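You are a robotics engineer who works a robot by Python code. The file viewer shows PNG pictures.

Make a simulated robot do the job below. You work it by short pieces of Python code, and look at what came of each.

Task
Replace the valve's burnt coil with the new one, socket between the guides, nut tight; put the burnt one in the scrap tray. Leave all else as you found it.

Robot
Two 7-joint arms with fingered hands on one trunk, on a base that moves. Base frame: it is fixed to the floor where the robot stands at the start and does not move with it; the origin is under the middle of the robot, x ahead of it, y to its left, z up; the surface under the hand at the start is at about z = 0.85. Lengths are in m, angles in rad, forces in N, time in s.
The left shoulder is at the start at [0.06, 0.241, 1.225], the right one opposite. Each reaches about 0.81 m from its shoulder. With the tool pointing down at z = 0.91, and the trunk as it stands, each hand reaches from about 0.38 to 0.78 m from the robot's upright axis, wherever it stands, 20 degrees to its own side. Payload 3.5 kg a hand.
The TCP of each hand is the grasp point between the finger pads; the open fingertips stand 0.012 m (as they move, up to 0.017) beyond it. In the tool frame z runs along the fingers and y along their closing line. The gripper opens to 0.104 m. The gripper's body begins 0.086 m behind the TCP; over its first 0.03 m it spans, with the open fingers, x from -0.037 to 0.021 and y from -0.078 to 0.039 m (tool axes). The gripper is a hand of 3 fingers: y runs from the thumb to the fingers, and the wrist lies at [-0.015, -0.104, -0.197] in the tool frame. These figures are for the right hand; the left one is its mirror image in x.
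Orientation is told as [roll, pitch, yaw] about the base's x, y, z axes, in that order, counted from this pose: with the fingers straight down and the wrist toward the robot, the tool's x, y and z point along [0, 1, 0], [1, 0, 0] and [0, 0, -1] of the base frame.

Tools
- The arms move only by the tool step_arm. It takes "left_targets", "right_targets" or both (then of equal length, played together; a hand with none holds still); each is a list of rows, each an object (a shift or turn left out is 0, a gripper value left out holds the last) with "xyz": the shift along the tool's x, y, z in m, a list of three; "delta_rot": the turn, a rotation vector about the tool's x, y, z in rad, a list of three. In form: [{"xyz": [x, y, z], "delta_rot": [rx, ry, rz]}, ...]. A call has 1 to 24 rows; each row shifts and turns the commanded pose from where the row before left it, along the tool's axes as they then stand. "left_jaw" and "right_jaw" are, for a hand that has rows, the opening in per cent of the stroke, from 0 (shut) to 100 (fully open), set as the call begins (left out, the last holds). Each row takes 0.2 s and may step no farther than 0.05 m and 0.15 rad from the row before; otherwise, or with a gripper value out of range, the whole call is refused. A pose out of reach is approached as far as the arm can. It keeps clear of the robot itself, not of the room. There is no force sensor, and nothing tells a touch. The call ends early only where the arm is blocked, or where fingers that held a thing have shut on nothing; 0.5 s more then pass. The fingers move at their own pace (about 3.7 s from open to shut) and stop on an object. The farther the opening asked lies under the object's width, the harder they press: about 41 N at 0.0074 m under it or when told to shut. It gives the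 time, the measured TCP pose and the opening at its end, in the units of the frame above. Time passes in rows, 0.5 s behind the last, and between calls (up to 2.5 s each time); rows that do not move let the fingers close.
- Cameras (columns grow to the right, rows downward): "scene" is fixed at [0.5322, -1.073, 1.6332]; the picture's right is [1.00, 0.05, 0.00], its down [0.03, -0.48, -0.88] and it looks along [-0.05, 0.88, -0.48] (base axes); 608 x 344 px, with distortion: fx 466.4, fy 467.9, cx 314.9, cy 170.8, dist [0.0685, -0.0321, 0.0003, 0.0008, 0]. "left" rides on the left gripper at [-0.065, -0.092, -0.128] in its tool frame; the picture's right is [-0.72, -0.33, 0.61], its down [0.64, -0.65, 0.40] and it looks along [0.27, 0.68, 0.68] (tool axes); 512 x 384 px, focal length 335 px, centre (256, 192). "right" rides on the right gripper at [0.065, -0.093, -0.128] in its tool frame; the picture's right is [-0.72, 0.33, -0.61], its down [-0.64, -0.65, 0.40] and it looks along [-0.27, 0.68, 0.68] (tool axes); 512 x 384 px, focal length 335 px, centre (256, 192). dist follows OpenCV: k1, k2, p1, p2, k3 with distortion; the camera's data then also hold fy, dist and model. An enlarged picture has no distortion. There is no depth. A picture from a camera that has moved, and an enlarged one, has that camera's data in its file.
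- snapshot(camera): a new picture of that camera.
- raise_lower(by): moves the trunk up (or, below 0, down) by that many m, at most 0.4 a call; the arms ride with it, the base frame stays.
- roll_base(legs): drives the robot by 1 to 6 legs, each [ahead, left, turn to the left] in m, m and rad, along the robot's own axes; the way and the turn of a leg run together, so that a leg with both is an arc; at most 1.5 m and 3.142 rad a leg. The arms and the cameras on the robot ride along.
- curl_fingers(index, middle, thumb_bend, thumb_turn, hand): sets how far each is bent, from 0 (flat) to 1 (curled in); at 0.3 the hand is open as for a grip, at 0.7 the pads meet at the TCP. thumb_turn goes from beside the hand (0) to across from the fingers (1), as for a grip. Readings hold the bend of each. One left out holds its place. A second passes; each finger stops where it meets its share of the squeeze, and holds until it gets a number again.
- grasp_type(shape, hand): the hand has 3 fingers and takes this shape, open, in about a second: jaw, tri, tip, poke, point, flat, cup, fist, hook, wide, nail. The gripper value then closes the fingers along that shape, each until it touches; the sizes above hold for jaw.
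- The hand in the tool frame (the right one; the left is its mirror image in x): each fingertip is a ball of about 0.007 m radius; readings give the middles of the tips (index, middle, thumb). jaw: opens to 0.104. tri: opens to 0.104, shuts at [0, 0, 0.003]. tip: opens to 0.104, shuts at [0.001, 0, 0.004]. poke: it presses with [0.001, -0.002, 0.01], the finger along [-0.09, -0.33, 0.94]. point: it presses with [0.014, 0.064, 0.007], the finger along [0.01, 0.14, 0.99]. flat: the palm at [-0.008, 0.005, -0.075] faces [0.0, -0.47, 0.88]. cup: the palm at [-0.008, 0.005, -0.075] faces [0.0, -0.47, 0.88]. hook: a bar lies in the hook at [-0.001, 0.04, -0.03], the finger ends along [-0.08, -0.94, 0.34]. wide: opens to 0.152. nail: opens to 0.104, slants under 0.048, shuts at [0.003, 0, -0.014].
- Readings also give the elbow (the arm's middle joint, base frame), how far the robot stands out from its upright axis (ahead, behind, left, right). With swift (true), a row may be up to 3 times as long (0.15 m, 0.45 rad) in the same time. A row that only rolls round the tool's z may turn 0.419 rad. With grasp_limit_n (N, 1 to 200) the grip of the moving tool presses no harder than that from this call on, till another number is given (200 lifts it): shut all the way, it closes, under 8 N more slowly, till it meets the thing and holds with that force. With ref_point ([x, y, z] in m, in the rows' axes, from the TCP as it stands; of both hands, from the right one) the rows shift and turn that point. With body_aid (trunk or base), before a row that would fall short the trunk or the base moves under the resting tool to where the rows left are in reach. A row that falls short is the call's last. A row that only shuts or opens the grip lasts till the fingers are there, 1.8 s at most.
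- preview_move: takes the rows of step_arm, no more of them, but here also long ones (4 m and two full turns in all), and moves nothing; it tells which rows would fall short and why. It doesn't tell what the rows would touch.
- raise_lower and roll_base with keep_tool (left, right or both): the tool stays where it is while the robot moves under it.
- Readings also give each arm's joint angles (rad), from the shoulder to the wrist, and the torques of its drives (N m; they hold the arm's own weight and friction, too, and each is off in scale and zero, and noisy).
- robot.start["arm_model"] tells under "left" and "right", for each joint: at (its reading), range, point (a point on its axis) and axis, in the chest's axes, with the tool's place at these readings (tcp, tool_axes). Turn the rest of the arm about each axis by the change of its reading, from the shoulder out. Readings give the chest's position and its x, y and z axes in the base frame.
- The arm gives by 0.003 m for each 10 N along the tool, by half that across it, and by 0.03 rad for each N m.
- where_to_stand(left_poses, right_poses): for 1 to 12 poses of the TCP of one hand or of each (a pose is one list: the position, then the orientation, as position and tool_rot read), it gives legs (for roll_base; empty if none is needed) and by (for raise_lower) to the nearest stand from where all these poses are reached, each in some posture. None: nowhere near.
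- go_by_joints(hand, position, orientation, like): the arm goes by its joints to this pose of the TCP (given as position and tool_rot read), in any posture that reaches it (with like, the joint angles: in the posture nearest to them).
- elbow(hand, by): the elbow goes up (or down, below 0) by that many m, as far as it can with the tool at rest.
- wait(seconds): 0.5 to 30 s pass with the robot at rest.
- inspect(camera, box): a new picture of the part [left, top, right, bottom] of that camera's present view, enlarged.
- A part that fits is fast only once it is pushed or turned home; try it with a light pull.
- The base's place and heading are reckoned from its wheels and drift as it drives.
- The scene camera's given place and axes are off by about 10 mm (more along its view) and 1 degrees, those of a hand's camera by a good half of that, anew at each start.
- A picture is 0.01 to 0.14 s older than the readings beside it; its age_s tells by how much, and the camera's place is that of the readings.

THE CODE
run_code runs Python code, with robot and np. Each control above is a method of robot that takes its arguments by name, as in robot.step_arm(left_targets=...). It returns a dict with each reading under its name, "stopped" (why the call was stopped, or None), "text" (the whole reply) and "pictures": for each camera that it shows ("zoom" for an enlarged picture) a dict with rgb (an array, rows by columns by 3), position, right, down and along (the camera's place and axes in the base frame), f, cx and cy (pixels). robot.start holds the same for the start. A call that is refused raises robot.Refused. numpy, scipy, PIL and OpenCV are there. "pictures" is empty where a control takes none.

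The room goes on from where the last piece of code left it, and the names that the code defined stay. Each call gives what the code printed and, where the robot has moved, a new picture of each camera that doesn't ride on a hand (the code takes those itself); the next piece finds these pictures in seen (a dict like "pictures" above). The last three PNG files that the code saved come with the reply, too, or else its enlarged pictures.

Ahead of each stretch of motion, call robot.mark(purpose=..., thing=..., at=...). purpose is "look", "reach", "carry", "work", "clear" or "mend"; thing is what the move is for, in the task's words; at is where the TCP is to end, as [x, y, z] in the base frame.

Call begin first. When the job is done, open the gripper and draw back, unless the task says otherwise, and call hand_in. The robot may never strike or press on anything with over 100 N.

Request:
begin()

```text
The code runs in /workdir/runs/start0.
clock: 0.0
left_position: [0.4728, 0.0056, 1.248]
left_tool_rot: [0.0, -0.001, -0.002]
left_opening: 0.1036
left_shape: jaw
left_bend: [0.3, 0.3, 0.3, 0.97]
left_fingertips: [[-0.0065, 0.0574, 0.0028], [0.0107, 0.058, 0.0038], [-0.0002, -0.0598, 0.0026]]
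left_joint angles: [1.883, 0.145, -1.049, 1.641, 1.117, -2.011, 1.274]
left_joint torques: [12.98, -0.11, 6.38, -1.28, -0.4, 0.22, -0.05]
left_elbow: [0.3543, 0.2607, 1.2977]
right_position: [0.4543, -0.3536, 1.168]
right_tool_rot: [0.001, 0.001, 0.0]
right_opening: 0.1037
right_shape: jaw
right_bend: [0.3, 0.3, 0.3, 0.97]
right_fingertips: [[0.0057, 0.0569, 0.003], [-0.0102, 0.0589, 0.0044], [0.0002, -0.0596, 0.0021]]
right_joint angles: [1.084, 1.009, -0.237, 2.066, 1.148, -1.927, 0.578]
right_joint torques: [8.78, 4.4, 4.37, 0.04, -0.3, 0.51, -0.04]
right_elbow: [0.2147, -0.4932, 1.1546]
trunk travel left (down, up): [-0.322, 0.432]
robot x, y, heading: [0.001, 0.0033, -0.002]
stands out: [0.549, 0.24, 0.325, 0.57]
chest position: [0.0396, 0.0002, 1.2267]
chest axes: [[0.9939, 0.0, -0.1107], [0.0, 1.0, 0.0], [0.1107, 0.0, 0.9939]]
at 0 s; pictures: scene
```

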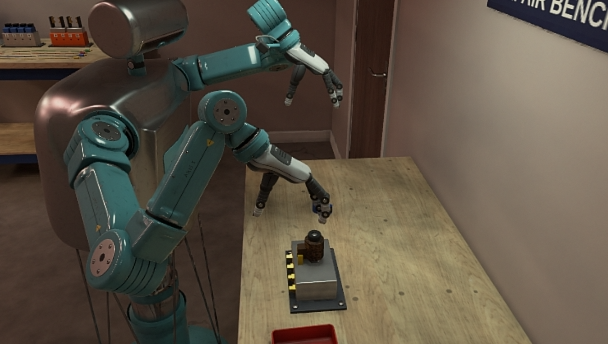

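```python
from PIL import Image
import cv2
def save(p,name):
    Image.fromarray(p['rgb']).save(name)
print(robot.start.keys())
print(robot.start['arm_model'])
r=robot.inspect(camera='scene',box=[255,210,385,344]); print(r['text']); z1=r['pictures']['zoom']; save(z1,'z1.png')
l=robot.snapshot(camera='left'); save(l['pictures']['left'],'l.png')
rr=robot.snapshot(camera='right'); save(rr['pictures']['right'],'r.png')
print({k:v for k,v in z1.items() if k!='rgb'})
print({k:v for k,v in rr['pictures']['right'].items() if k!='rgb'})
```

```text
dict_keys(['stopped', 'text', 'clock', 'left_position', 'left_tool_rot', 'left_opening', 'left_shape', 'left_bend', 'left_fingertips', 'left_joint angles', 'left_joint torques', 'left_elbow', 'right_position', 'right_tool_rot', 'right_opening', 'right_shape', 'right_bend', 'right_fingertips', 'right_joint angles', 'right_joint torques', 'right_elbow', 'trunk travel left (down, up)', 'robot x, y, heading', 'stands out', 'chest position', 'chest axes', 'pictures', 'arm_model'])
{'left': {'at': [1.88373, 0.14556, -1.04894, 1.63991, 1.11753, -2.0101, 1.27392], 'range': [[-1.15192, 2.96706], [-0.40143, 2.56563], [-2.56563, 2.56563], [0.03491, 2.51327], [-2.86234, 2.86234], [-2.00713, 2.00713], [-3.00197, 3.00197]], 'point': [[0.02, 0.1735, 0.0], [0.02, 0.2405, 0.0], [0.1052, 0.2536, 0.0276], [0.303, 0.2596, 0.1066], [0.3211, 0.185, 0.16], [0.3024, 0.0211, 0.253], [0.3402, 0.0211, 0.213]], 'axis': [[0.0, -1.0, 0.0], [-0.3078, 0.0, 0.9515], [-0.9414, -0.1451, -0.3045], [0.3356, -0.4932, -0.8026], [0.0986, 0.8657, -0.4908], [-0.6953, -0.2929, -0.6564], [-0.6863, -0.0007, 0.7273]], 'slides': [False, False, False, False, False, False, False], 'tcp': [0.428, 0.0061, 0.0684], 'tool_axes': [[-0.0007, 1.0, 0.0003], [0.9939, 0.0007, 0.1104], [0.1104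, 0.0004, -0.9939]]}, 'right': {'at': [1.08385, 1.00932, -0.23789, 2.06647, 1.14773, -1.92667, 0.57805], 'range': [[-1.15192, 2.96706], [-0.40143, 2.56563], [-2.56563, 2.56563], [0.03491, 2.51327], [-2.86234, 2.86234], [-2.00713, 2.00713], [-3.00197, 3.00197]], 'point': [[0.02, -0.1735, 0.0], [0.02, -0.2405, 0.0], [0.0626, -0.3171, -0.0225], [0.18, -0.4922, -0.0532], [0.2301, -0.4662, 0.0216], [0.2928, -0.3691, 0.1715], [0.3306, -0.3691, 0.1315]], 'axis': [[0.0, -1.0, 0.0], [-0.468, 0.0, -0.8837], [0.4705, -0.8465, -0.2492], [-0.6167, -0.5174, 0.5932], [0.3313, 0.5129, 0.7919], [0.3978, -0.837, 0.3757], [0.6865, -0.0001, -0.7271]], 'slides': [False, False, False, False, False, False, False], 'tcp': [0.4184, -0.3541, -0.013], 'tool_axes': [[-0.0006, 1.0, -0.0007], [0.9939, 0.0007, 0.1106], [0.1106, -0.0007, -0.9939]]}}
2.62 times; it has an f, cx and cy of its own
{'position': array([ 0.5322, -1.073 ,  1.6332]), 'right': array([0.9985, 0.0543, 0.    ]), 'down': array([ 0.0261, -0.4797, -0.8771]), 'along': array([-0.0476,  0.8758, -0.4804]), 'f': 1220.3, 'cx': 290.6, 'cy': -102.1, 'age_s': 0.09}
{'position': array([ 0.3614, -0.2893,  1.296 ]), 'right': array([ 0.3274, -0.7181,  0.6141]), 'down': array([-0.6519, -0.6421, -0.4034]), 'along': array([ 0.684 , -0.2683, -0.6784]), 'f': 334.7, 'cx': 256.0, 'cy': 192.0, 'age_s': 0.037}
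at 0 s; pictures: z1.png, l.png, r.png
```

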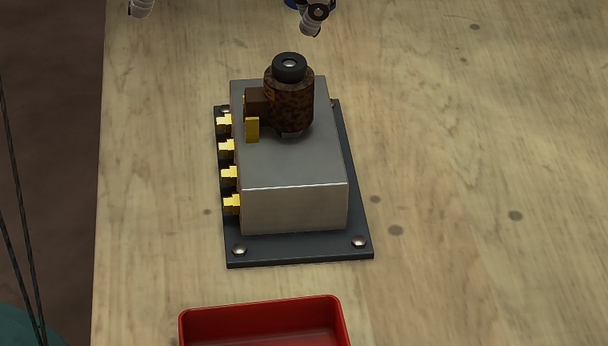

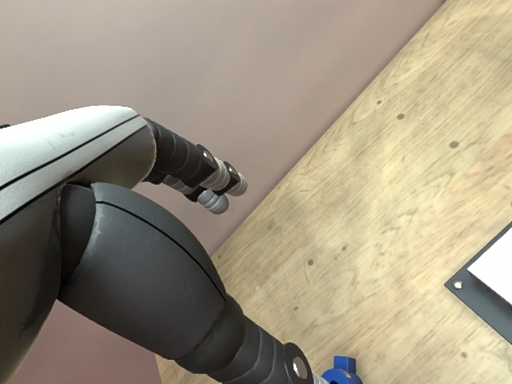

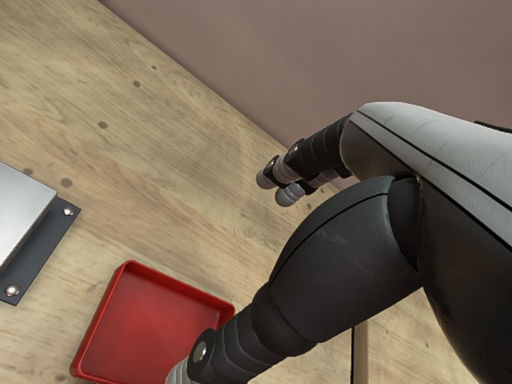

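```python
r=robot.inspect(camera='scene',box=[280,222,350,272]); print(r['text']); z2=r['pictures']['zoom']; save(z2,'z2.png')
r=robot.inspect(camera='scene',box=[275,170,365,235]); print(r['text']); z3=r['pictures']['zoom']; save(z3,'z3.png')
r=robot.inspect(camera='left',box=[300,320,385,384]); print(r['text']); z4=r['pictures']['zoom']; save(z4,'z4.png')
L0=l['pictures']['left'];R0=rr['pictures']['right'];S0=robot.start['pictures']['scene']
for p in (z2,z3,z4,L0,S0): print({k:v for k,v in p.items() if k!='rgb'},p['rgb'].shape)
```

```text
6.97 times; it has an f, cx and cy of its own
5.34 times; it has an f, cx and cy of its own
6.00 times; it has an f, cx and cy of its own
{'position': array([ 0.5322, -1.073 ,  1.6332]), 'right': array([0.9985, 0.0543, 0.    ]), 'down': array([ 0.0261, -0.4797, -0.8771]), 'along': array([-0.0476,  0.8758, -0.4804]), 'f': 3249.0, 'cx': 303.3, 'cy': -354.8, 'age_s': 0.09} (346, 608, 3)
{'position': array([ 0.5322, -1.073 ,  1.6332]), 'right': array([0.9985, 0.0543, 0.    ]), 'down': array([ 0.0261, -0.4797, -0.8771]), 'along': array([-0.0476,  0.8758, -0.4804]), 'f': 2490.0, 'cx': 276.9, 'cy': 4.3, 'age_s': 0.09} (346, 608, 3)
{'position': array([ 0.3804, -0.0587,  1.3749]), 'right': array([-0.3261, -0.7199, -0.6127]), 'down': array([-0.653 ,  0.6402, -0.4047]), 'along': array([ 0.6836,  0.2681, -0.6788]), 'f': 2008.0, 'cx': -263.0, 'cy': -768.0, 'age_s': 0.028} (384, 512, 3)
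{'position': array([ 0.3804, -0.0587,  1.3749]), 'right': array([-0.3261, -0.7199, -0.6127]), 'down': array([-0.653 ,  0.6402, -0.4047]), 'along': array([ 0.6836,  0.2681, -0.6788]), 'f': 334.7, 'cx': 256.0, 'cy': 192.0, 'age_s': 0.028} (384, 512, 3)
{'position': array([ 0.5322, -1.073 ,  1.6332]), 'right': array([0.9985, 0.0543, 0.    ]), 'down': array([ 0.0261, -0.4797, -0.8771]), 'along': array([-0.0476,  0.8758, -0.4804]), 'f': 466.4, 'cx': 314.9, 'cy': 170.8, 'fy': 467.9, 'dist': array([ 0.0685, -0.0321,  0.0003,  0.0008,  0.    ]), 'model': 'radial', 'age_s': 0.09} (344, 608, 3)
at 0 s; pictures: z2.png, z3.png, z4.png
```

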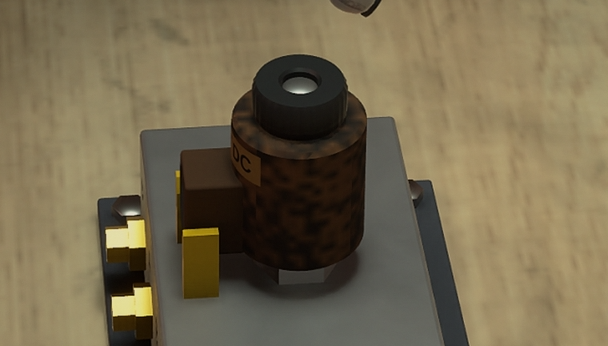

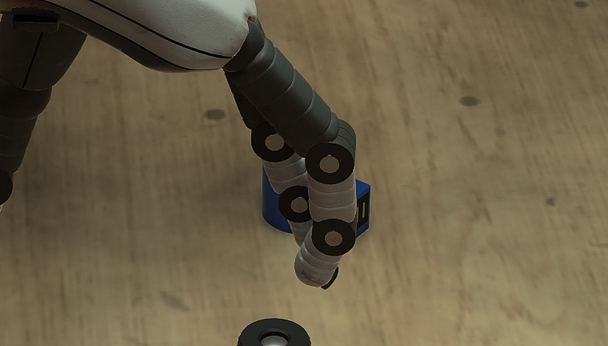

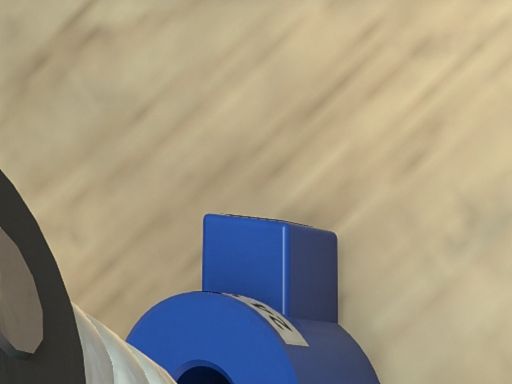

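```python
def ray(p,u,v):
    if 'dist' in p and p.get('dist') is not None:
        K=np.array([[p['f'],0,p['cx']],[0,p.get('fy',p['f']),p['cy']],[0,0,1]])
        x,y=cv2.undistortPoints(np.array([[[u,v]]],float),K,np.array(p['dist']))[0,0]
    else:
        x=(u-p['cx'])/p['f'];y=(v-p['cy'])/p['f']
    d=x*np.array(p['right'])+y*np.array(p['down'])+np.array(p['along'])
    return np.array(p['position']),d/np.linalg.norm(d)
def onz(p,u,v,z):
    o,d=ray(p,u,v);return o+d*(z-o[2])/d[2]
def proj(p,X):
    X=np.atleast_2d(X)-p['position']
    c=np.stack([X@p['right'],X@p['down'],X@p['along']],1)
    if 'dist' in p:
        K=np.array([[p['f'],0,p['cx']],[0,p.get('fy',p['f']),p['cy']],[0,0,1]])
        return cv2.projectPoints(c,np.zeros(3),np.zeros(3),K,np.array(p['dist']))[0][:,0]
    return np.stack([p['cx']+p['f']*c[:,0]/c[:,2],p['cy']+p['f']*c[:,1]/c[:,2]],1)
def tri(*obs):
    A=np.zeros((3,3));b=np.zeros(3)
    rs=[ray(*o) for o in obs]
    for o,d in rs:
        M=np.eye(3)-np.outer(d,d);A+=M;b+=M@o
    X=np.linalg.solve(A,b)
    return X,[np.linalg.norm(np.cross(X-o,d)) for o,d in rs]
np.set_printoptions(precision=4,suppress=True)
print('bolt near right',tri((z1,359,241),(R0,67,211)))
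print('bolt near left',tri((z1,240,249),(R0,11,291)))
print('plate near right corner',tri((z1,373,254),(R0,81,208)))
print('block near right top',tri((z1,347,183),(R0,57,192)))
print('bolt far right',tri((z2,412,190),(L0,458,285)))
print('plate far right',tri((z2,431,180),(L0,445,285)))
print('block far right top',tri((z2,394,117),(L0,467,267)))
print('tray far right', tri((z1,336,296),(R0,128,261)))
print('tray far left', tri((z1,180,311),(R0,71,373)))
print('socket top corner',tri((z3,370,185),(z4,285,223)))
for z in (0.95,0.96,0.97,0.98,0.99,1.0): print(z,onz(z2,300,80,z))
```

```text
bolt near right (array([ 0.5566, -0.2484,  0.8339]), [np.float64(0.008452372064648418), np.float64(0.008452372064648484)])
bolt near left (array([ 0.4488, -0.2662,  0.8326]), [np.float64(0.006217959713432726), np.float64(0.006217959713432831)])
plate near right corner (array([ 0.5708, -0.2587,  0.8307]), [np.float64(0.010380270268780236), np.float64(0.01038027026878042)])
block near right top (array([ 0.5443, -0.2311,  0.887 ]), [np.float64(0.008701467658753636), np.float64(0.008701467658753726)])
bolt far right (array([ 0.5214, -0.0537,  0.8317]), [np.float64(0.0018489354755940083), np.float64(0.0018489354755940348)])
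plate far right (array([ 0.5301, -0.0405,  0.8273]), [np.float64(0.003372017472035181), np.float64(0.0033720174720353775)])
block far right top (array([ 0.5165, -0.0775,  0.8858]), [np.float64(0.004186007357936256), np.float64(0.004186007357936187)])
tray far right (array([ 0.5369, -0.346 ,  0.866 ]), [np.float64(0.0075544561619773085), np.float64(0.0075544561619773675)])
tray far left (array([ 0.409 , -0.3675,  0.8611]), [np.float64(0.005474134610609441), np.float64(0.005474134610609438)])
socket top corner (array([0.5184, 0.1356, 0.8523]), [np.float64(0.001919121094746356), np.float64(0.0019191210947463078)])
0.95 [ 0.4806 -0.1455  0.95  ]
0.96 [ 0.4814 -0.1591  0.96  ]
0.97 [ 0.4821 -0.1726  0.97  ]
0.98 [ 0.4829 -0.1862  0.98  ]
0.99 [ 0.4837 -0.1998  0.99  ]
1.0 [ 0.4844 -0.2134  1.    ]
at 0 s; pictures: none, as the robot has not moved
```

```python
f1=robot.inspect(camera='scene',box=[245,175,345,231])['pictures']['zoom']; save(f1,'f1.png')
f2=robot.inspect(camera='scene',box=[265,65,365,121])['pictures']['zoom']; save(f2,'f2.png')
f3=robot.inspect(camera='right',box=[235,140,335,215])['pictures']['zoom']; 
f4=robot.inspect(camera='left',box=[170,150,270,225])['pictures']['zoom']; 
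Image.fromarray(np.hstack([f3['rgb'],f4['rgb']])).save('f3.png')
```

```text
at 0 s; pictures: f1.png, f2.png, f3.png
```

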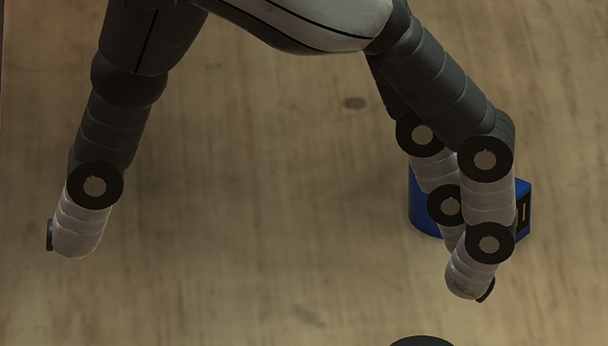

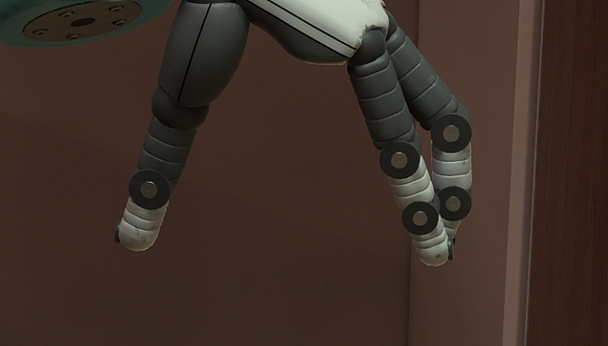

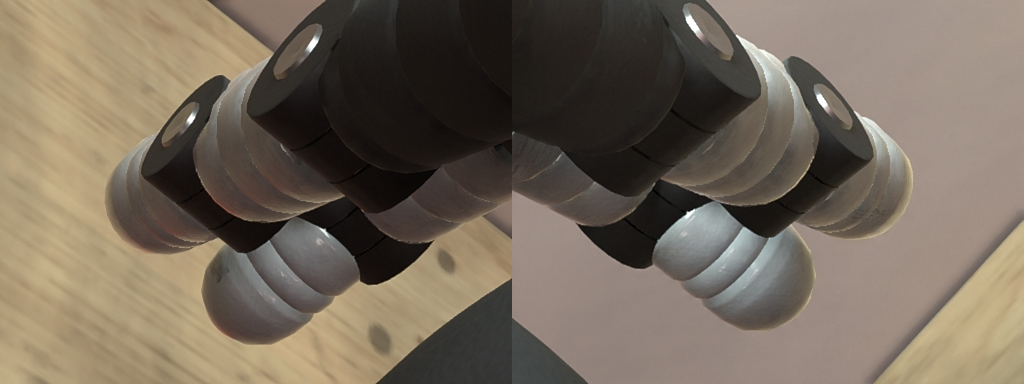

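```python
from scipy.spatial.transform import Rotation as Rot
RT0=np.array([[0,1,0],[1,0,0],[0,0,-1.]]).T
def Rof(rpy): return Rot.from_euler('xyz',rpy).as_matrix()@RT0
def rpyof(R): return Rot.from_matrix(R@RT0.T).as_euler('xyz')
st=robot.start
def tips(s,h): return np.array(s[h+'_position'])+np.array(s[h+'_fingertips'])@Rof(s[h+'_tool_rot']).T
print(proj(f1,tips(st,'right')));print(proj(f2,tips(st,'left')))
print(proj(f3,tips(st,'right')));print(proj(f4,tips(st,'left'))+[512,0])
print(proj(R0,tips(st,'right')));print(proj(L0,tips(st,'left')))
print(l['text'])
for p in (f1,f2,f3,f4): print(p['f'],p['cx'],p['cy'])
print(robot.preview_move.__doc__)
```

```text
[[485.4787 183.2085]
 [490.2259 216.3264]
 [101.0086 178.9028]]
[[445.1937 204.2573]
 [447.1687 191.9181]
 [152.3855 192.9557]]
[[ 195.5671  206.9442]
 [ 282.6642  284.7728]
 [-198.9596 1227.374 ]]
[[ 861.2246  144.9477]
 [ 766.7005  235.9259]
 [1255.044  1186.4614]]
[[273.2023 180.4255]
 [290.215  195.6279]
 [196.1389 379.7473]]
[[238.2101 178.3166]
 [219.7466 196.0875]
 [315.1353 381.7567]]
taken
2839.1 424.8 -22.3
2839.1 303.4 643.3
1713.5 107.5 266.2
1713.5 440.3 215.0
None
at 0 s; pictures: none, as the robot has not moved
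```

```python
import time
def mosaic(cam,k=2,box=None):
    W,H=(608,344) if cam=='scene' else (512,384)
    base=robot.snapshot(camera=cam)['pictures'][cam]
    if box is None: box=[0,0,W,H]
    tw,th=W/k,H/k
    f=base['f']*k; cx=(base['cx']-box[0])*k; cy=(base['cy']-box[1])*k
    ow,oh=int((box[2]-box[0])*k),int((box[3]-box[1])*k)
    out=np.zeros((oh,ow,3),np.uint8)
    def starts(a,b,t,M):
        if b-a<=t: return [min(max(0,(a+b-t)/2),M-t)]
        n=int(np.ceil((b-a-t)/(t*0.92)))+1
        return np.linspace(a,b-t,n)
    for x in starts(box[0],box[2],tw,W):
        for y in starts(box[1],box[3],th,H):
            z=robot.inspect(camera=cam,box=[int(x),int(y),min(W,int(x+tw)),min(H,int(y+th))])['pictures']['zoom']
            s=f/z['f']
            M=np.array([[s,0,cx-s*z['cx']+0.5*s-0.5],[0,s,cy-s*z['cy']+0.5*s-0.5]])
            w=cv2.warpAffine(z['rgb'],M,(ow,oh),flags=cv2.INTER_LINEAR)
            m=cv2.warpAffine(np.full(z['rgb'].shape[:2],255,np.uint8),M,(ow,oh))>254
            out[m]=w[m]
    p={kk:base[kk] for kk in('position','right','down','along')}
    p.update(rgb=out,f=f,cx=cx,cy=cy,cam=cam)
    return p
t=time.time()
MS0=mosaic('scene',4,[225,150,545,344]);ML0=mosaic('left',3);MR0=mosaic('right',3)
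print(time.time()-t)
save(MS0,'a.png');save(ML0,'b.png');save(MR0,'c.png')
```

```text
23.27163529396057
at 0 s; pictures: a.png, b.png, c.png
```

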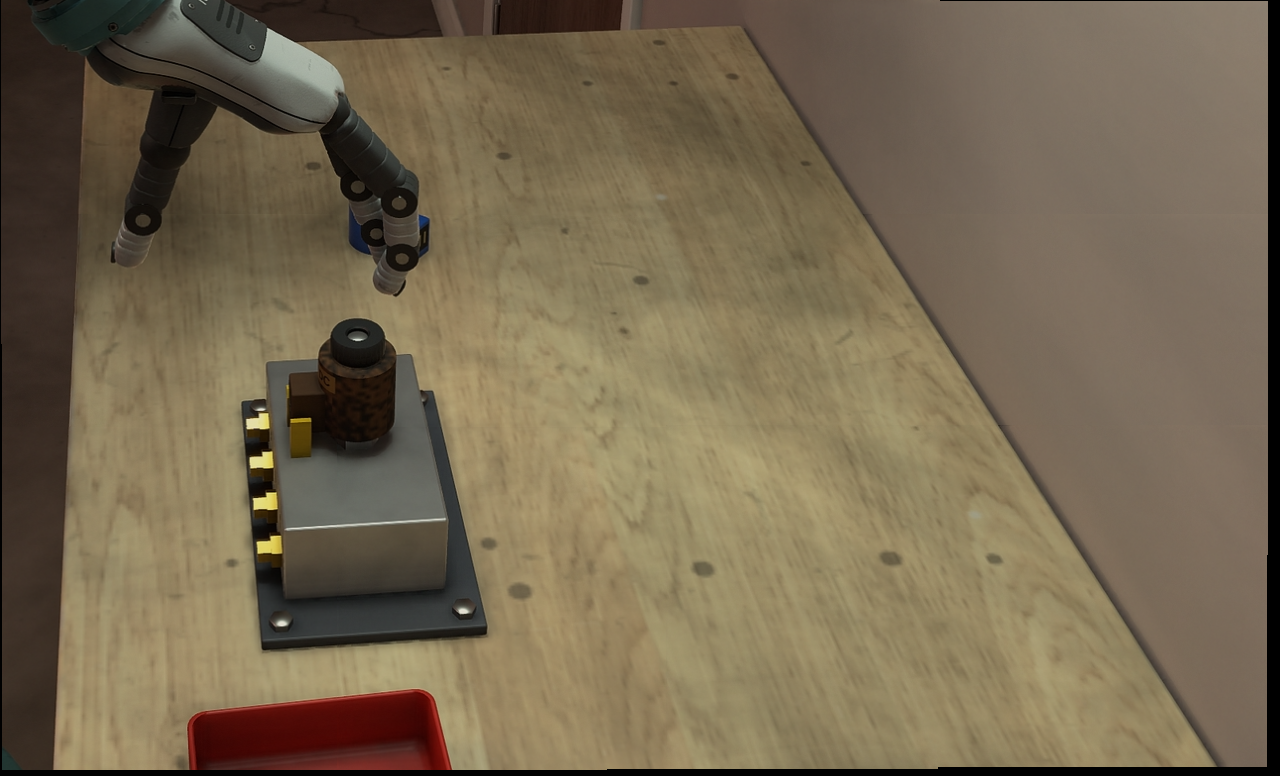

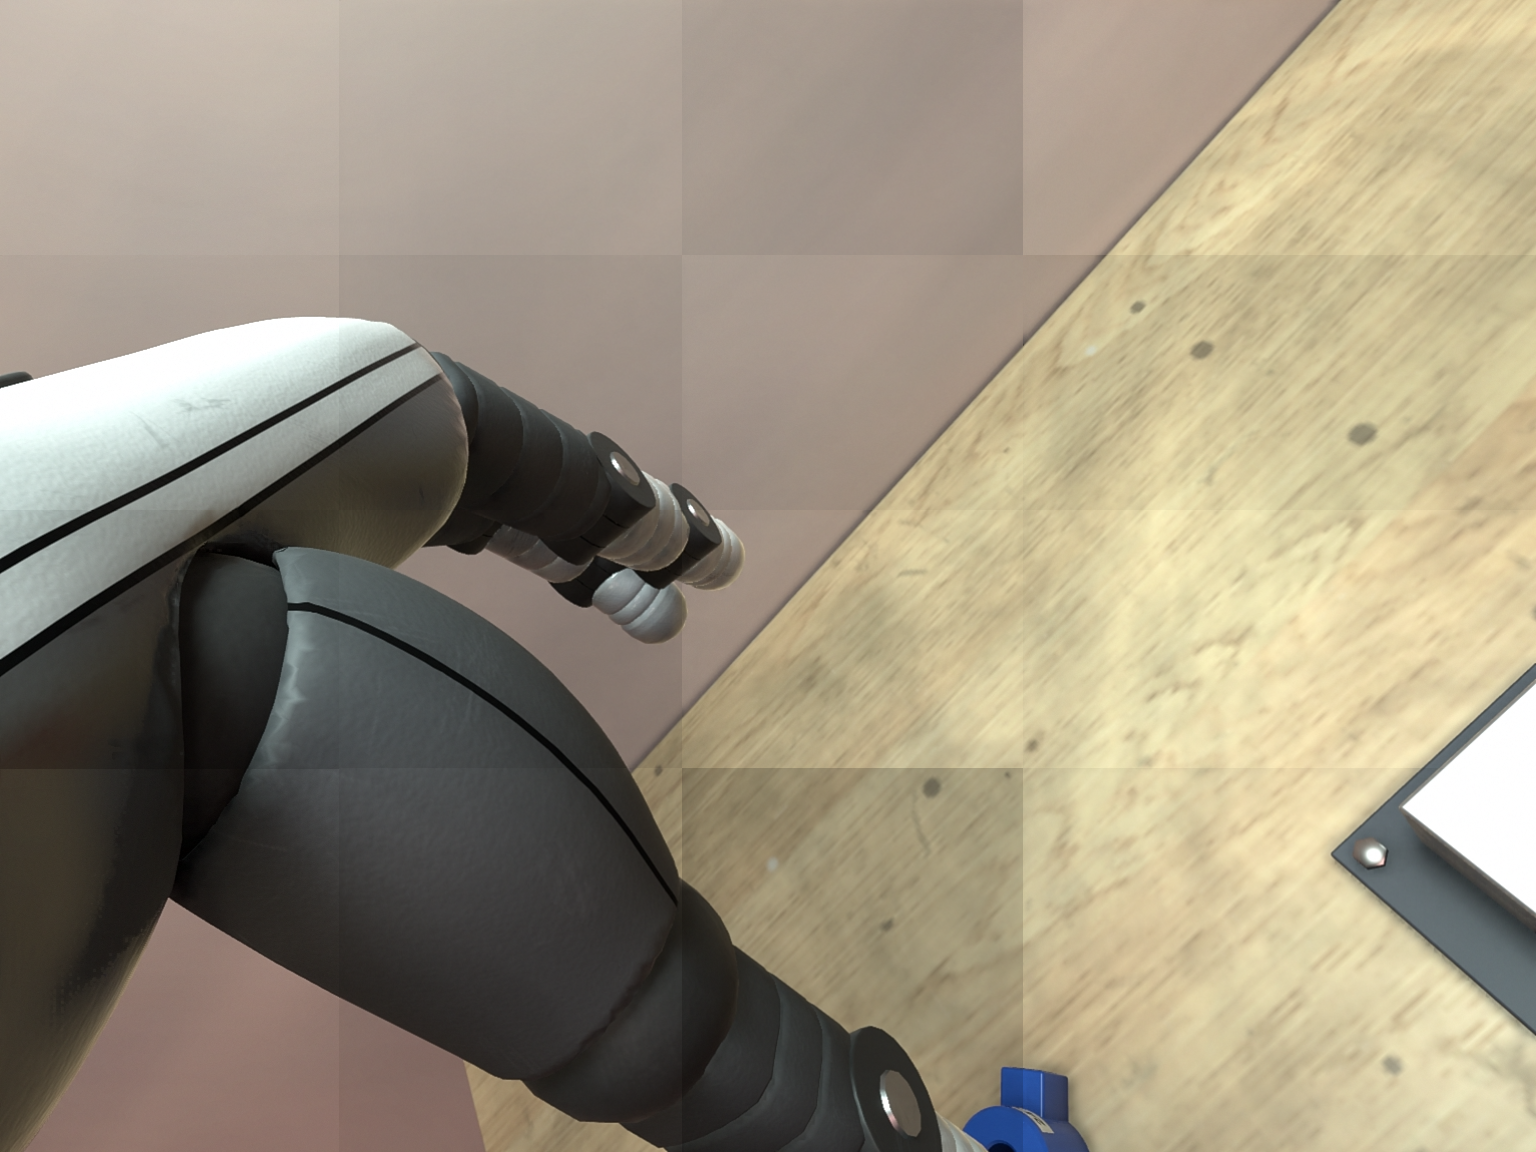

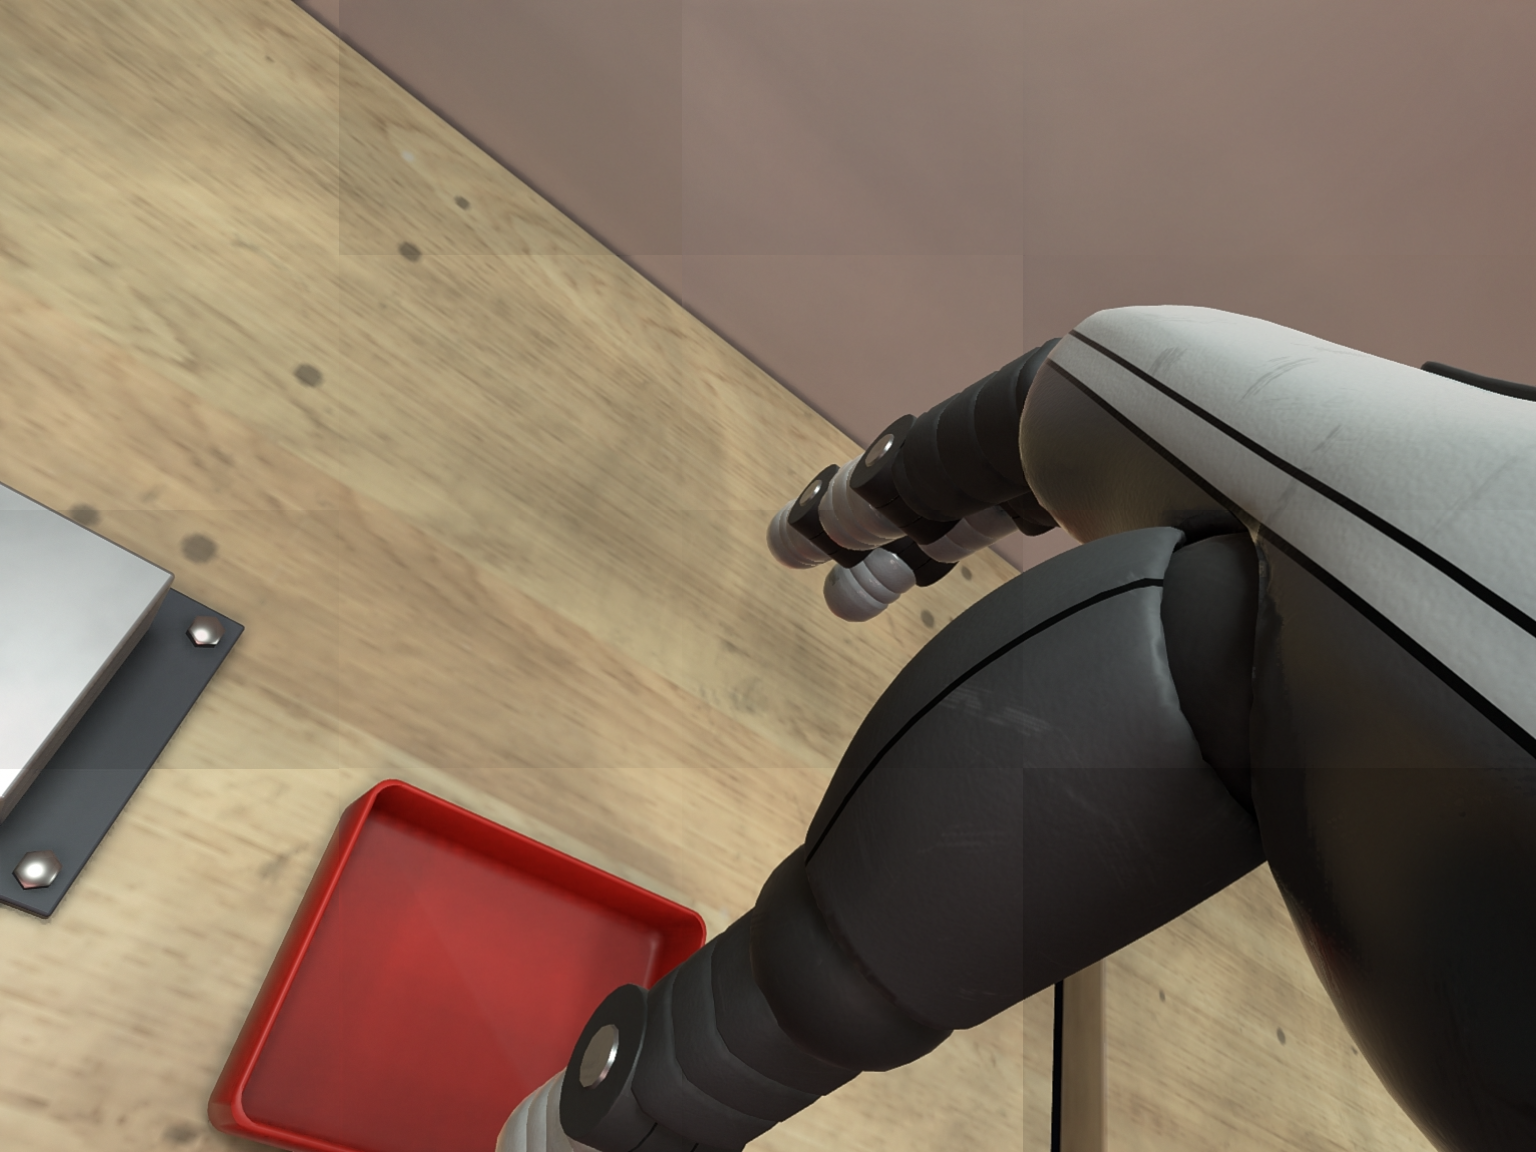

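```python
from scipy.optimize import least_squares
for p in (z1,z2,z3,f1,f2,S0): p['cam']='scene'
for p in (z4,f4,L0): p['cam']='left'
for p in (f3,R0): p['cam']='right'
CAL={c:np.zeros(6) for c in('scene','left','right')}
def cor(p,cal=None):
    c=(cal or CAL)[p['cam']]
    A=np.stack([p['right'],p['down'],p['along']],1)
    U,_,Vt=np.linalg.svd(A);A=U@Vt
    B=A@Rot.from_rotvec(c[3:]).as_matrix()
    q=dict(p);q.update(position=p['position']+A@c[:3],right=B[:,0],down=B[:,1],along=B[:,2]);return q
PTS={ # name:(ontable,[(pic,u,v)])
'A':(1,[(MS0,994,559),(ML0,1137,307),(MR0,461,203)]),
'B':(1,[(MS0,890,558),(ML0,1202,350),(MR0,409,251)]),
'C':(1,[(MS0,703,569),(ML0,1362,433),(MR0,308,375)]),
'W':(1,[(MS0,975,514),(ML0,1091,350),(MR0,407,156)]),
'D':(1,[(MS0,519,591),(MR0,198,548)]),
'E':(1,[(MS0,488,543),(MR0,84,515)]),
'F':(1,[(MS0,641,280),(ML0,932,788)]),
'G':(1,[(MS0,623,330),(ML0,1032,745)]),
'H':(1,[(MS0,565,231),(ML0,887,925)]),
'I':(1,[(MS0,661,197),(ML0,772,864)]),
'J':(1,[(MS0,805,163),(ML0,658,771)]),
'pnr':(0,[(MS0,486,627),(MR0,244,627)]),
'pnl':(0,[(MS0,262,642),(MR0,48,915)]),
'bnr':(0,[(MS0,447,518),(MR0,173,576)]),
'pfr':(0,[(MS0,433,391),(ML0,1332,854)]),
'bfr':(0,[(MS0,411,354),(ML0,1402,806)]),
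}
def nomtips(s,h):
    T=np.array([[0.006,0.058,0.003],[-0.0107,0.0587,0.004],[0,-0.0598,0.0022]])
    if h=='left':T=T*[-1,1,1]
    return np.array(s[h+'_position'])+T@Rof(s[h+'_tool_rot']).T
TR=nomtips(st,'right');TL=nomtips(st,'left')
KN=[(f1,77,235,TR[2]),(f1,469,276,TR[1]),(f2,431,248,TL[0]),(f2,138,232,TL[2]),
    (f3,160,199,TR[0]),(f3,257,289,TR[1]),(f4,858-512,183,TL[0]),(f4,760-512,275,TL[1])]
def BA(verbose=True):
    global CAL,ZT,XP
    names=list(PTS)
    X0=[tri(*[(cor(p),u,v) for p,u,v in PTS[n][1]])[0] for n in names]
    x0=np.concatenate([CAL['scene'],CAL['left'],CAL['right'],[0.85],np.ravel(X0)])
    def res(x):
        cal={'scene':x[:6],'left':x[6:12],'right':x[12:18]};cache={}
        def C(p):
            if id(p) not in cache: cache[id(p)]=cor(p,cal)
            return cache[id(p)]
        r=[x[:3]/[.01,.01,.015],x[3:6]/0.015,x[6:9]/.005,x[9:12]/.009,x[12:15]/.005,x[15:18]/.009]
        for i,n in enumerate(names):
            X=x[19+3*i:22+3*i]
            for p,u,v in PTS[n][1]: r.append((proj(C(p),X)[0]-[u,v])/p['f']/0.001)
            if PTS[n][0]: r.append([(X[2]-x[18])/0.0002])
        for p,u,v,X in KN:
            q=C(p);d=np.linalg.norm(X-q['position'])
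            r.append((proj(q,X)[0]-[u,v])/p['f']*d/0.001)
        return np.concatenate(r)
    s=least_squares(res,x0,x_scale=0.01,loss='soft_l1')
    x=s.x;CAL={'scene':x[:6],'left':x[6:12],'right':x[12:18]};ZT=x[18]
    XP={n:x[19+3*i:22+3*i] for i,n in enumerate(names)}
    sd=np.sqrt(np.diag(np.linalg.inv(s.jac.T@s.jac)))
    if verbose:
        print('cost',s.cost,len(s.fun),'max',np.abs(s.fun).max());print(CAL,ZT);print(sd[:19])
        for i,n in enumerate(names):
            if not PTS[n][0]: print(n,XP[n],sd[19+3*i:22+3*i])
        print(s.fun[-2*len(KN):])
BA()
```

```text
cost 6.354395217117154 117 max 1.2127042310816645
{'scene': array([-0.0018, -0.011 ,  0.0092,  0.0064,  0.0083, -0.0115]), 'left': array([-0.0005, -0.0027,  0.0059,  0.0109,  0.002 , -0.0079]), 'right': array([ 0.0034, -0.0013,  0.001 , -0.0056,  0.0035,  0.0032])} 0.849318599106327
[0.0037 0.0033 0.0049 0.0033 0.0038 0.0034 0.0014 0.0013 0.0021 0.0049
 0.0054 0.0031 0.0017 0.0012 0.0021 0.0047 0.0066 0.0048 0.0032]
pnr [ 0.5717 -0.2615  0.8561] [0.0019 0.002  0.0032]
pnl [ 0.4443 -0.282   0.8562] [0.0016 0.0019 0.0033]
bnr [ 0.5457 -0.2348  0.9115] [0.0017 0.0018 0.0029]
pfr [ 0.5366 -0.0454  0.8562] [0.0021 0.0022 0.0031]
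bfr [ 0.5213 -0.0794  0.9115] [0.0019 0.0019 0.0026]
[-0.3466 -0.5285  0.1609 -0.2439  0.965   0.4603 -0.3734  0.2398  0.3443
  0.1713 -0.2518 -0.1563 -0.183   0.1703  0.1737 -0.2175]
at 0 s; pictures: none, as the robot has not moved
```

```python
def circ(c,r,z,n=72):
    a=np.linspace(0,2*np.pi,n+1);return np.stack([c[0]+r*np.cos(a),c[1]+r*np.sin(a),np.full(n+1,z)],1)
def overlay(p,curves,name,s=2,gain=1.0,col=(0,255,0)):
    q=cor(p);im=cv2.resize(p['rgb'],None,fx=s,fy=s,interpolation=cv2.INTER_CUBIC)
    im=(255*(im/255.)**(1/gain)).astype(np.uint8)
    for c in curves:
        uv=proj(q,c)*s+(s-1)/2
        if len(uv)==1: cv2.drawMarker(im,tuple(int(round(x)) for x in uv[0]),col,cv2.MARKER_CROSS,14,1)
        else: cv2.polylines(im,[np.round(uv*16).astype(np.int32)],False,col,1,cv2.LINE_AA,4)
    if name: Image.fromarray(im).save(name)
    return im
def zoom(cam,box):
    p=robot.inspect(camera=cam,box=[int(b) for b in box])['pictures']['zoom'];p['cam']=cam;return p
def snap(cam):
    p=robot.snapshot(camera=cam)['pictures'][cam];p['cam']=cam;return p
q=cor(z2)
print('guide base',onz(q,185,298,0.9115),onz(q,219,296,0.9115))
print('hex base',onz(q,279,284,0.9115),onz(q,324,282,0.9115))
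print('block far',onz(q,140,130,0.9115),onz(q,394,117,0.9115))
for z in (0.975,0.98,0.985,0.99): print(z,onz(q,300,80,z))
q=cor(MR0)
for uv in [(385,775),(715,925),(205,1135)]: print('tray',onz(q,*uv,0.885))
print(tri((cor(MS0),431,692),(cor(MR0),386,781)),tri((cor(MS0),191,716),(cor(MR0),213,1127)))
overlay(z2,[],'a.png',2,1.7)
zz=zoom('right',[300,280,440,384]);save(zz,'b.png')
```

```text
guide base [ 0.4534 -0.1876  0.9115] [ 0.4649 -0.1857  0.9115]
hex base [ 0.4851 -0.1779  0.9115] [ 0.5006 -0.1758  0.9115]
block far [ 0.4288 -0.094   0.9115] [ 0.5221 -0.0793  0.9115]
0.975 [ 0.4898 -0.1461  0.975 ]
0.98 [ 0.4901 -0.153   0.98  ]
0.985 [ 0.4904 -0.1599  0.985 ]
0.99 [ 0.4907 -0.1668  0.99  ]
tray [ 0.5421 -0.3438  0.885 ]
tray [ 0.5758 -0.5136  0.885 ]
tray [ 0.4087 -0.3661  0.885 ]
(array([ 0.5395, -0.3448,  0.8889]), [np.float64(0.0008824663471000106), np.float64(0.0008824663471002854)]) (array([ 0.4137, -0.3663,  0.8855]), [np.float64(0.0021982070172343973), np.float64(0.0021982070172343712)])
at 0 s; pictures: a.png, b.png
```

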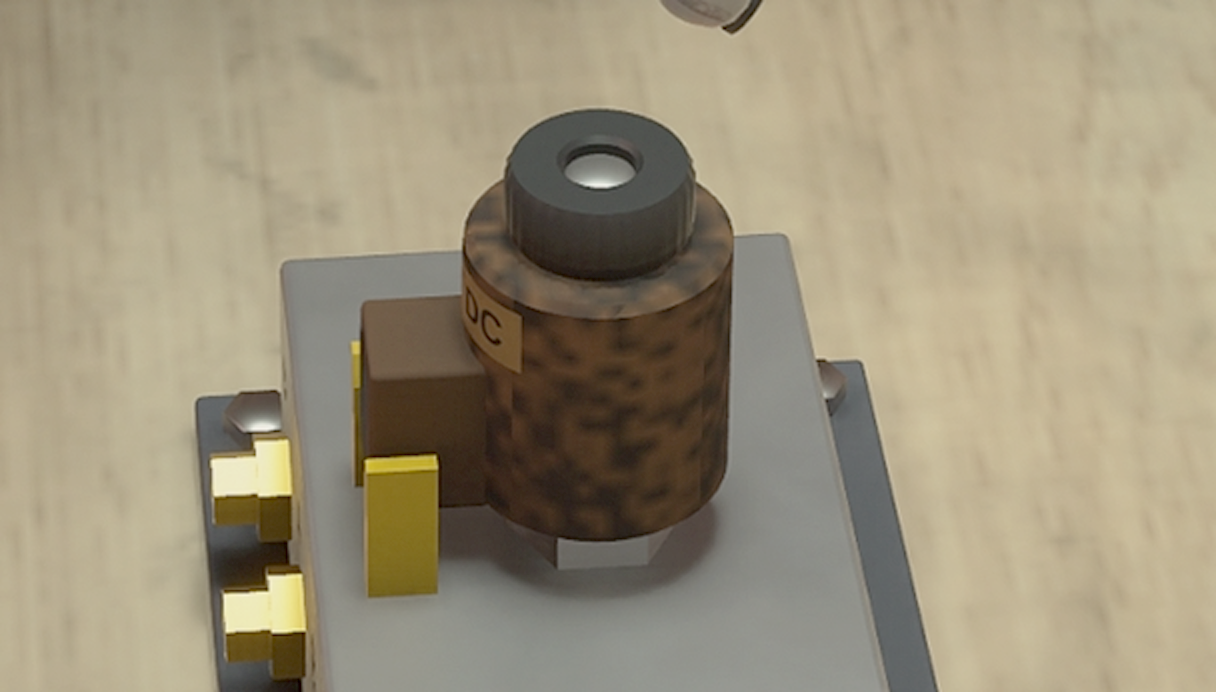

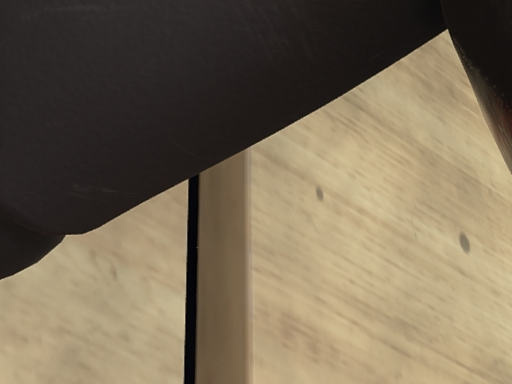

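```python
V=np.array([0.4905,-0.1636]);VA=np.radians(9.1)
def box(c,ang,x0,x1,y0,y1,z0,z1):
    R=np.array([[np.cos(ang),-np.sin(ang)],[np.sin(ang),np.cos(ang)]])
    P=np.array([[x0,y0],[x1,y0],[x1,y1],[x0,y1],[x0,y0]])@R.T+np.array(c[:2])
    o=[np.c_[P,np.full(5,z0)],np.c_[P,np.full(5,z1)]]
    return o+[np.array([[*P[i],z0],[*P[i],z1]]) for i in range(4)]
cur=[circ(V,0.016,0.9875),circ(V,0.016,0.9735),circ(V,0.023,0.9735),circ(V,0.023,0.9235)]+box(V,VA,-0.041,-0.02,-0.013,0.013,0.929,0.959)+box(V,VA,-0.0405,-0.0285,-0.018,-0.014,0.9115,0.9415)
overlay(z2,cur,'a.png',2,1.7)
# kinematics
AM=st['arm_model']
def fk_chest(h,q):
    m=AM[h];dq=np.array(q)-m['at'];R=np.eye(3);t=np.zeros(3);pts=[];axs=[]
    for i in range(7):
        a=np.array(m['axis'][i]);a=a/np.linalg.norm(a);p=np.array(m['point'][i])
        pts.append(R@p+t);axs.append(R@a)
        Ri=Rot.from_rotvec(a*dq[i]).as_matrix()
        t=t+R@(p-Ri@p);R=R@Ri
    return R@np.array(m['tcp'])+t,R@np.array(m['tool_axes']).T,np.array(pts),np.array(axs)
def fk(h,q,s):
    C=np.array(s['chest axes']).T;c=np.array(s['chest position'])
    p,R,pts,ax=fk_chest(h,q);return C@p+c,C@R,pts@C.T+c,ax@C.T
print(fk('right',st['right_joint angles'],st)[:3])
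def rows_to(p0,R0_,poses):
    rows=[];p=np.array(p0,float);R=R0_
    for p1,R1 in poses:
        rows.append({'xyz':[float(x) for x in R.T@(np.array(p1)-p)],'delta_rot':[float(x) for x in Rot.from_matrix(R.T@R1).as_rotvec()]});p=np.array(p1);R=R1
    return rows
def Y(deg,pitch=0): return Rof([0,np.radians(pitch),np.radians(deg)])
for h in('right','left'):
  for sg in(1,-1):
    poses=[([*V,0.98],Y(0))]+[([*V,0.98],Y(sg*10*i)) for i in range(1,20)]
    r=robot.preview_move(**{h+'_targets':rows_to(st[h+'_position'],Rof(st[h+'_tool_rot']),poses)})
    print(h,sg,r['text'])
print(r.keys())
```

```text
(array([ 0.454 , -0.3539,  1.1677]), array([[-0.0005,  1.0001,  0.0001],
       [ 1.    ,  0.0005,  0.0001],
       [ 0.0001,  0.0001, -1.0001]]), array([[ 0.0595, -0.1733,  1.2245],
       [ 0.0595, -0.2403,  1.2245],
       [ 0.0994, -0.3169,  1.1974],
       [ 0.2127, -0.492 ,  1.1539],
       [ 0.2707, -0.466 ,  1.2228],
       [ 0.3496, -0.3691,  1.3649],
       [ 0.3827, -0.369 ,  1.321 ]]))
right 1 every row is in reach
right fingertips at the last pose, as now bent (base frame): [[0.434, -0.18, 0.977], [0.431, -0.164, 0.976], [0.549, -0.154, 0.978]]
right -1 right hand would fall short: row 15, 16, 17, 18, 19, 20 (row 15: joint 3, 7 at its end (1 is at the shoulder); short by 0.002 m and 0.105 rad; another posture of the arm reaches the last pose; with body_aid the robot looks for a place from which the rows are in reach)
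right fingertips at the last pose, as now bent (base frame): [[0.432, -0.16, 0.977], [0.434, -0.143, 0.976], [0.549, -0.175, 0.978]]
left 1 left hand would fall short: row 3, 4, 5, 6, 7, 8, 9, 10, 11, 12, 13, 14, 15, 16, 17, 18, 19, 20 (row 3: joint 2 at its end (1 is at the shoulder); short by 0.001 m and 0.052 rad; no clear posture reaches the last pose from here; it does with the base 0.071 m ahead and -0.071 to the left and the trunk moved by -0.15; with body_aid the robot looks for a place from which the rows are in reach)
left fingertips at the last pose, as now bent (base frame): [[0.432, -0.167, 0.977], [0.434, -0.184, 0.976], [0.549, -0.153, 0.978]]
left -1 left hand would fall short: row 13, 14, 15, 16, 17, 18, 19, 20 (row 13: joint 2 at its end (1 is at the shoulder); short by 0.001 m and 0.087 rad; no clear posture reaches the last pose from here; it does with the base 0.141 m ahead and -0.141 to the left; with body_aid the robot looks for a place from which the rows are in reach)
left fingertips at the last pose, as now bent (base frame): [[0.434, -0.147, 0.977], [0.431, -0.164, 0.976], [0.549, -0.173, 0.978]]
dict_keys(['stopped', 'text', 'left hand would fall short', 'left fingertips at the last pose, as now bent (base frame)', 'pictures'])
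at 0 s; pictures: scene, a.png
```

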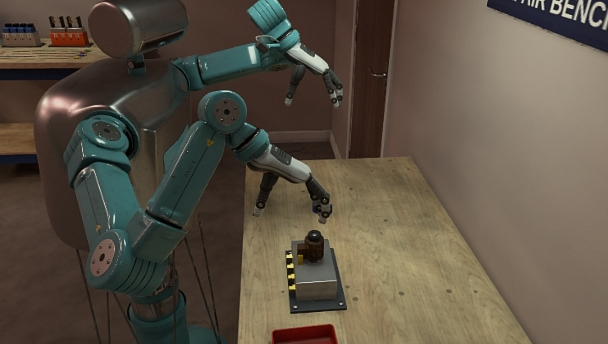

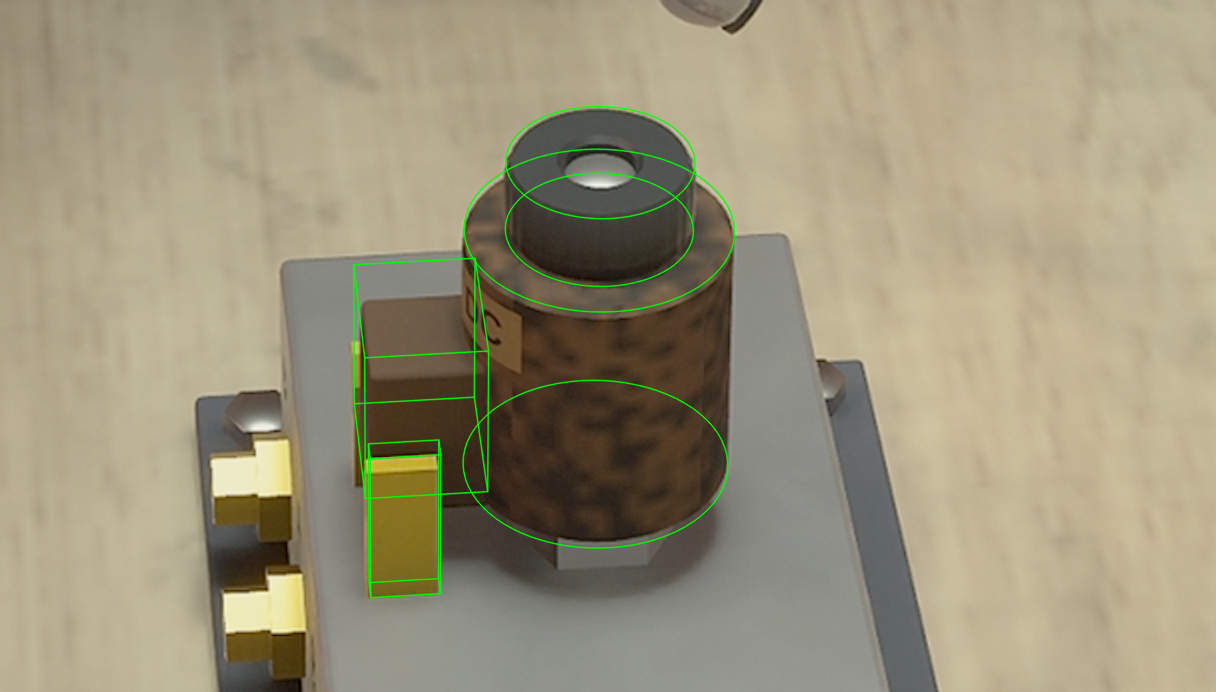

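```python
from scipy.spatial.transform import Slerp
from scipy.interpolate import PchipInterpolator
CMD={h:(np.array(st[h+'_position']),Rof(st[h+'_tool_rot'])) for h in('left','right')}
LAST=st;LOG=[]
def path(h,way,v=0.04,w=0.13,n=None,yaw0=None,ease=True):
    # way: list of (xyz,yawdeg); smooth curve through them, tool upright
    p0,R0_=CMD[h];e=np.degrees(rpyof(R0_))
    if yaw0 is not None: e[2]=yaw0
    W=np.array([[*p0,*e]]+[[*p,*((0,0,y) if np.isscalar(y) else y)] for p,y in way],float)
    cost=lambda D:np.maximum(np.linalg.norm(D[:,:3],axis=1)/v,np.radians(np.linalg.norm(D[:,3:],axis=1))/w)
    s=np.r_[0,np.cumsum(cost(np.diff(W,axis=0))+1e-6)]
    F=PchipInterpolator(s,W)(np.linspace(0,s[-1],600));c=np.r_[0,np.cumsum(cost(np.diff(F,axis=0))+1e-12)]
    if n is None: n=max(2,int(np.ceil(c[-1]+(1.4 if ease else 0))))
    wt=np.ones(n)
    if ease and n>=4: wt[0]=wt[-1]=0.45;wt[1]=wt[-2]=0.85
    u=np.cumsum(wt)/wt.sum()*c[-1]
    G=np.stack([np.interp(u,c,F[:,i]) for i in range(6)],1)
    return [(g[:3],Rof(np.radians(g[3:]))) for g in G]
def show(r,h):
    print(h,'t',r['clock'],'stop',r['stopped'],'pos',r[h+'_position'],'cmd',CMD[h][0],'rot',np.degrees(r[h+'_tool_rot']).round(1),'cmd',np.degrees(rpyof(CMD[h][1])).round(1),'open',r[h+'_opening'])
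    print('  tips',r[h+'_fingertips'],'bend',r[h+'_bend']);print('  q',r[h+'_joint angles'],'tau',r[h+'_joint torques'],'chest',r['chest position'],'base',r['robot x, y, heading'])
def run(preview=False,**kw):
    global LAST
    a={};hs=[]
    for h in('left','right'):
        if h in kw:
            P=kw.pop(h);a[h+'_targets']=rows_to(*CMD[h],P);hs.append((h,P[-1]))
    if preview: 
        print(robot.preview_move(**a)['text']);return
    r=robot.step_arm(**a,**kw)
    for h,P in hs: CMD[h]=(np.array(P[0]),P[1])
    LAST=r;LOG.append(r)
    for h,_ in hs: show(r,h)
    return r
def hold(h,n=1): return [CMD[h]]*n
print('new coil',onz(cor(z4),205,388,ZT+0.048),onz(cor(z4),205,214,ZT+0.029),onz(cor(z4),285,223,ZT+0.029))
PR=path('right',[([*V,1.035],-100)]);PL=path('left',[([0.47,0.14,1.22],20)],n=len(PR));print(len(PR))
run(True,right=PR,left=PL)
```

```text
new coil [0.495  0.1471 0.8973] [0.5305 0.1361 0.8783] [0.5195 0.119  0.8783]
15
every row is in reach
left fingertips at the last pose, as now bent (base frame): [[0.526, 0.155, 1.217], [0.521, 0.171, 1.216], [0.414, 0.12, 1.218]]
right fingertips at the last pose, as now bent (base frame): [[0.486, -0.222, 1.032], [0.469, -0.221, 1.031], [0.501, -0.106, 1.033]]
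at 0 s; pictures: scene
```

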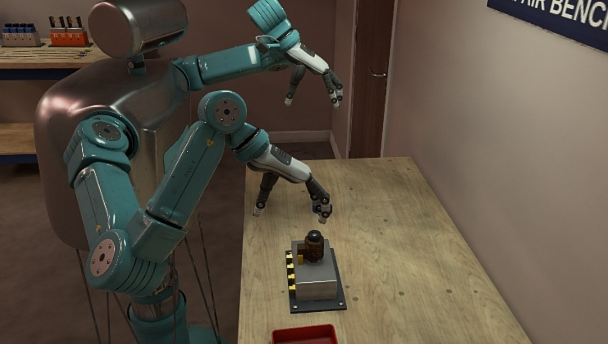

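```python
robot.mark(purpose='reach',thing='nut',at=[0.4905,-0.1636,0.99])
PL=path('left',[([0.47,0.15,1.21],25)],n=len(PR))
s1=run(right=PR,left=PL,right_jaw=50)
MS1=mosaic('scene',4,[225,130,545,344]);ML1=mosaic('left',3);MR1=mosaic('right',3)
save(MS1,'a.png');save(ML1,'b.png');save(MR1,'c.png')
```

```text
left t 3.5 stop None pos [0.4697, 0.1498, 1.2099] cmd [0.47 0.15 1.21] rot [-0.1 -0.1 25. ] cmd [ 0.  0. 25.] open 0.1036
  tips [[-0.0065, 0.0574, 0.0028], [0.0107, 0.058, 0.0038], [-0.0002, -0.0598, 0.0026]] bend [0.3, 0.3, 0.3, 0.97]
  q [2.176, 0.59, -1.524, 1.927, 1.422, -1.838, 1.684] tau [12.24, -1.05, 6.19, -2.61, -0.42, 0.05, -0.04] chest [0.0395, 0.0003, 1.2267] base [0.001, 0.0033, -0.002]
right t 3.5 stop None pos [0.4891, -0.1651, 1.035] cmd [ 0.4905 -0.1636  1.035 ] rot [   0.    -0.1 -100. ] cmd [   0.    0. -100.] open 0.0511
  tips [[0.0062, 0.0328, 0.004], [-0.0114, 0.033, 0.0041], [-0.0001, -0.0344, 0.0025]] bend [0.5, 0.5, 0.51, 1.0]
  q [1.967, 0.25, -1.96, 1.466, 1.712, -1.92, 2.855] tau [14.33, 0.34, 4.87, -1.61, -0.32, -0.43, 0.07] chest [0.0395, 0.0003, 1.2267] base [0.001, 0.0033, -0.002]
at 4 s; pictures: scene, a.png, b.png, c.png
```

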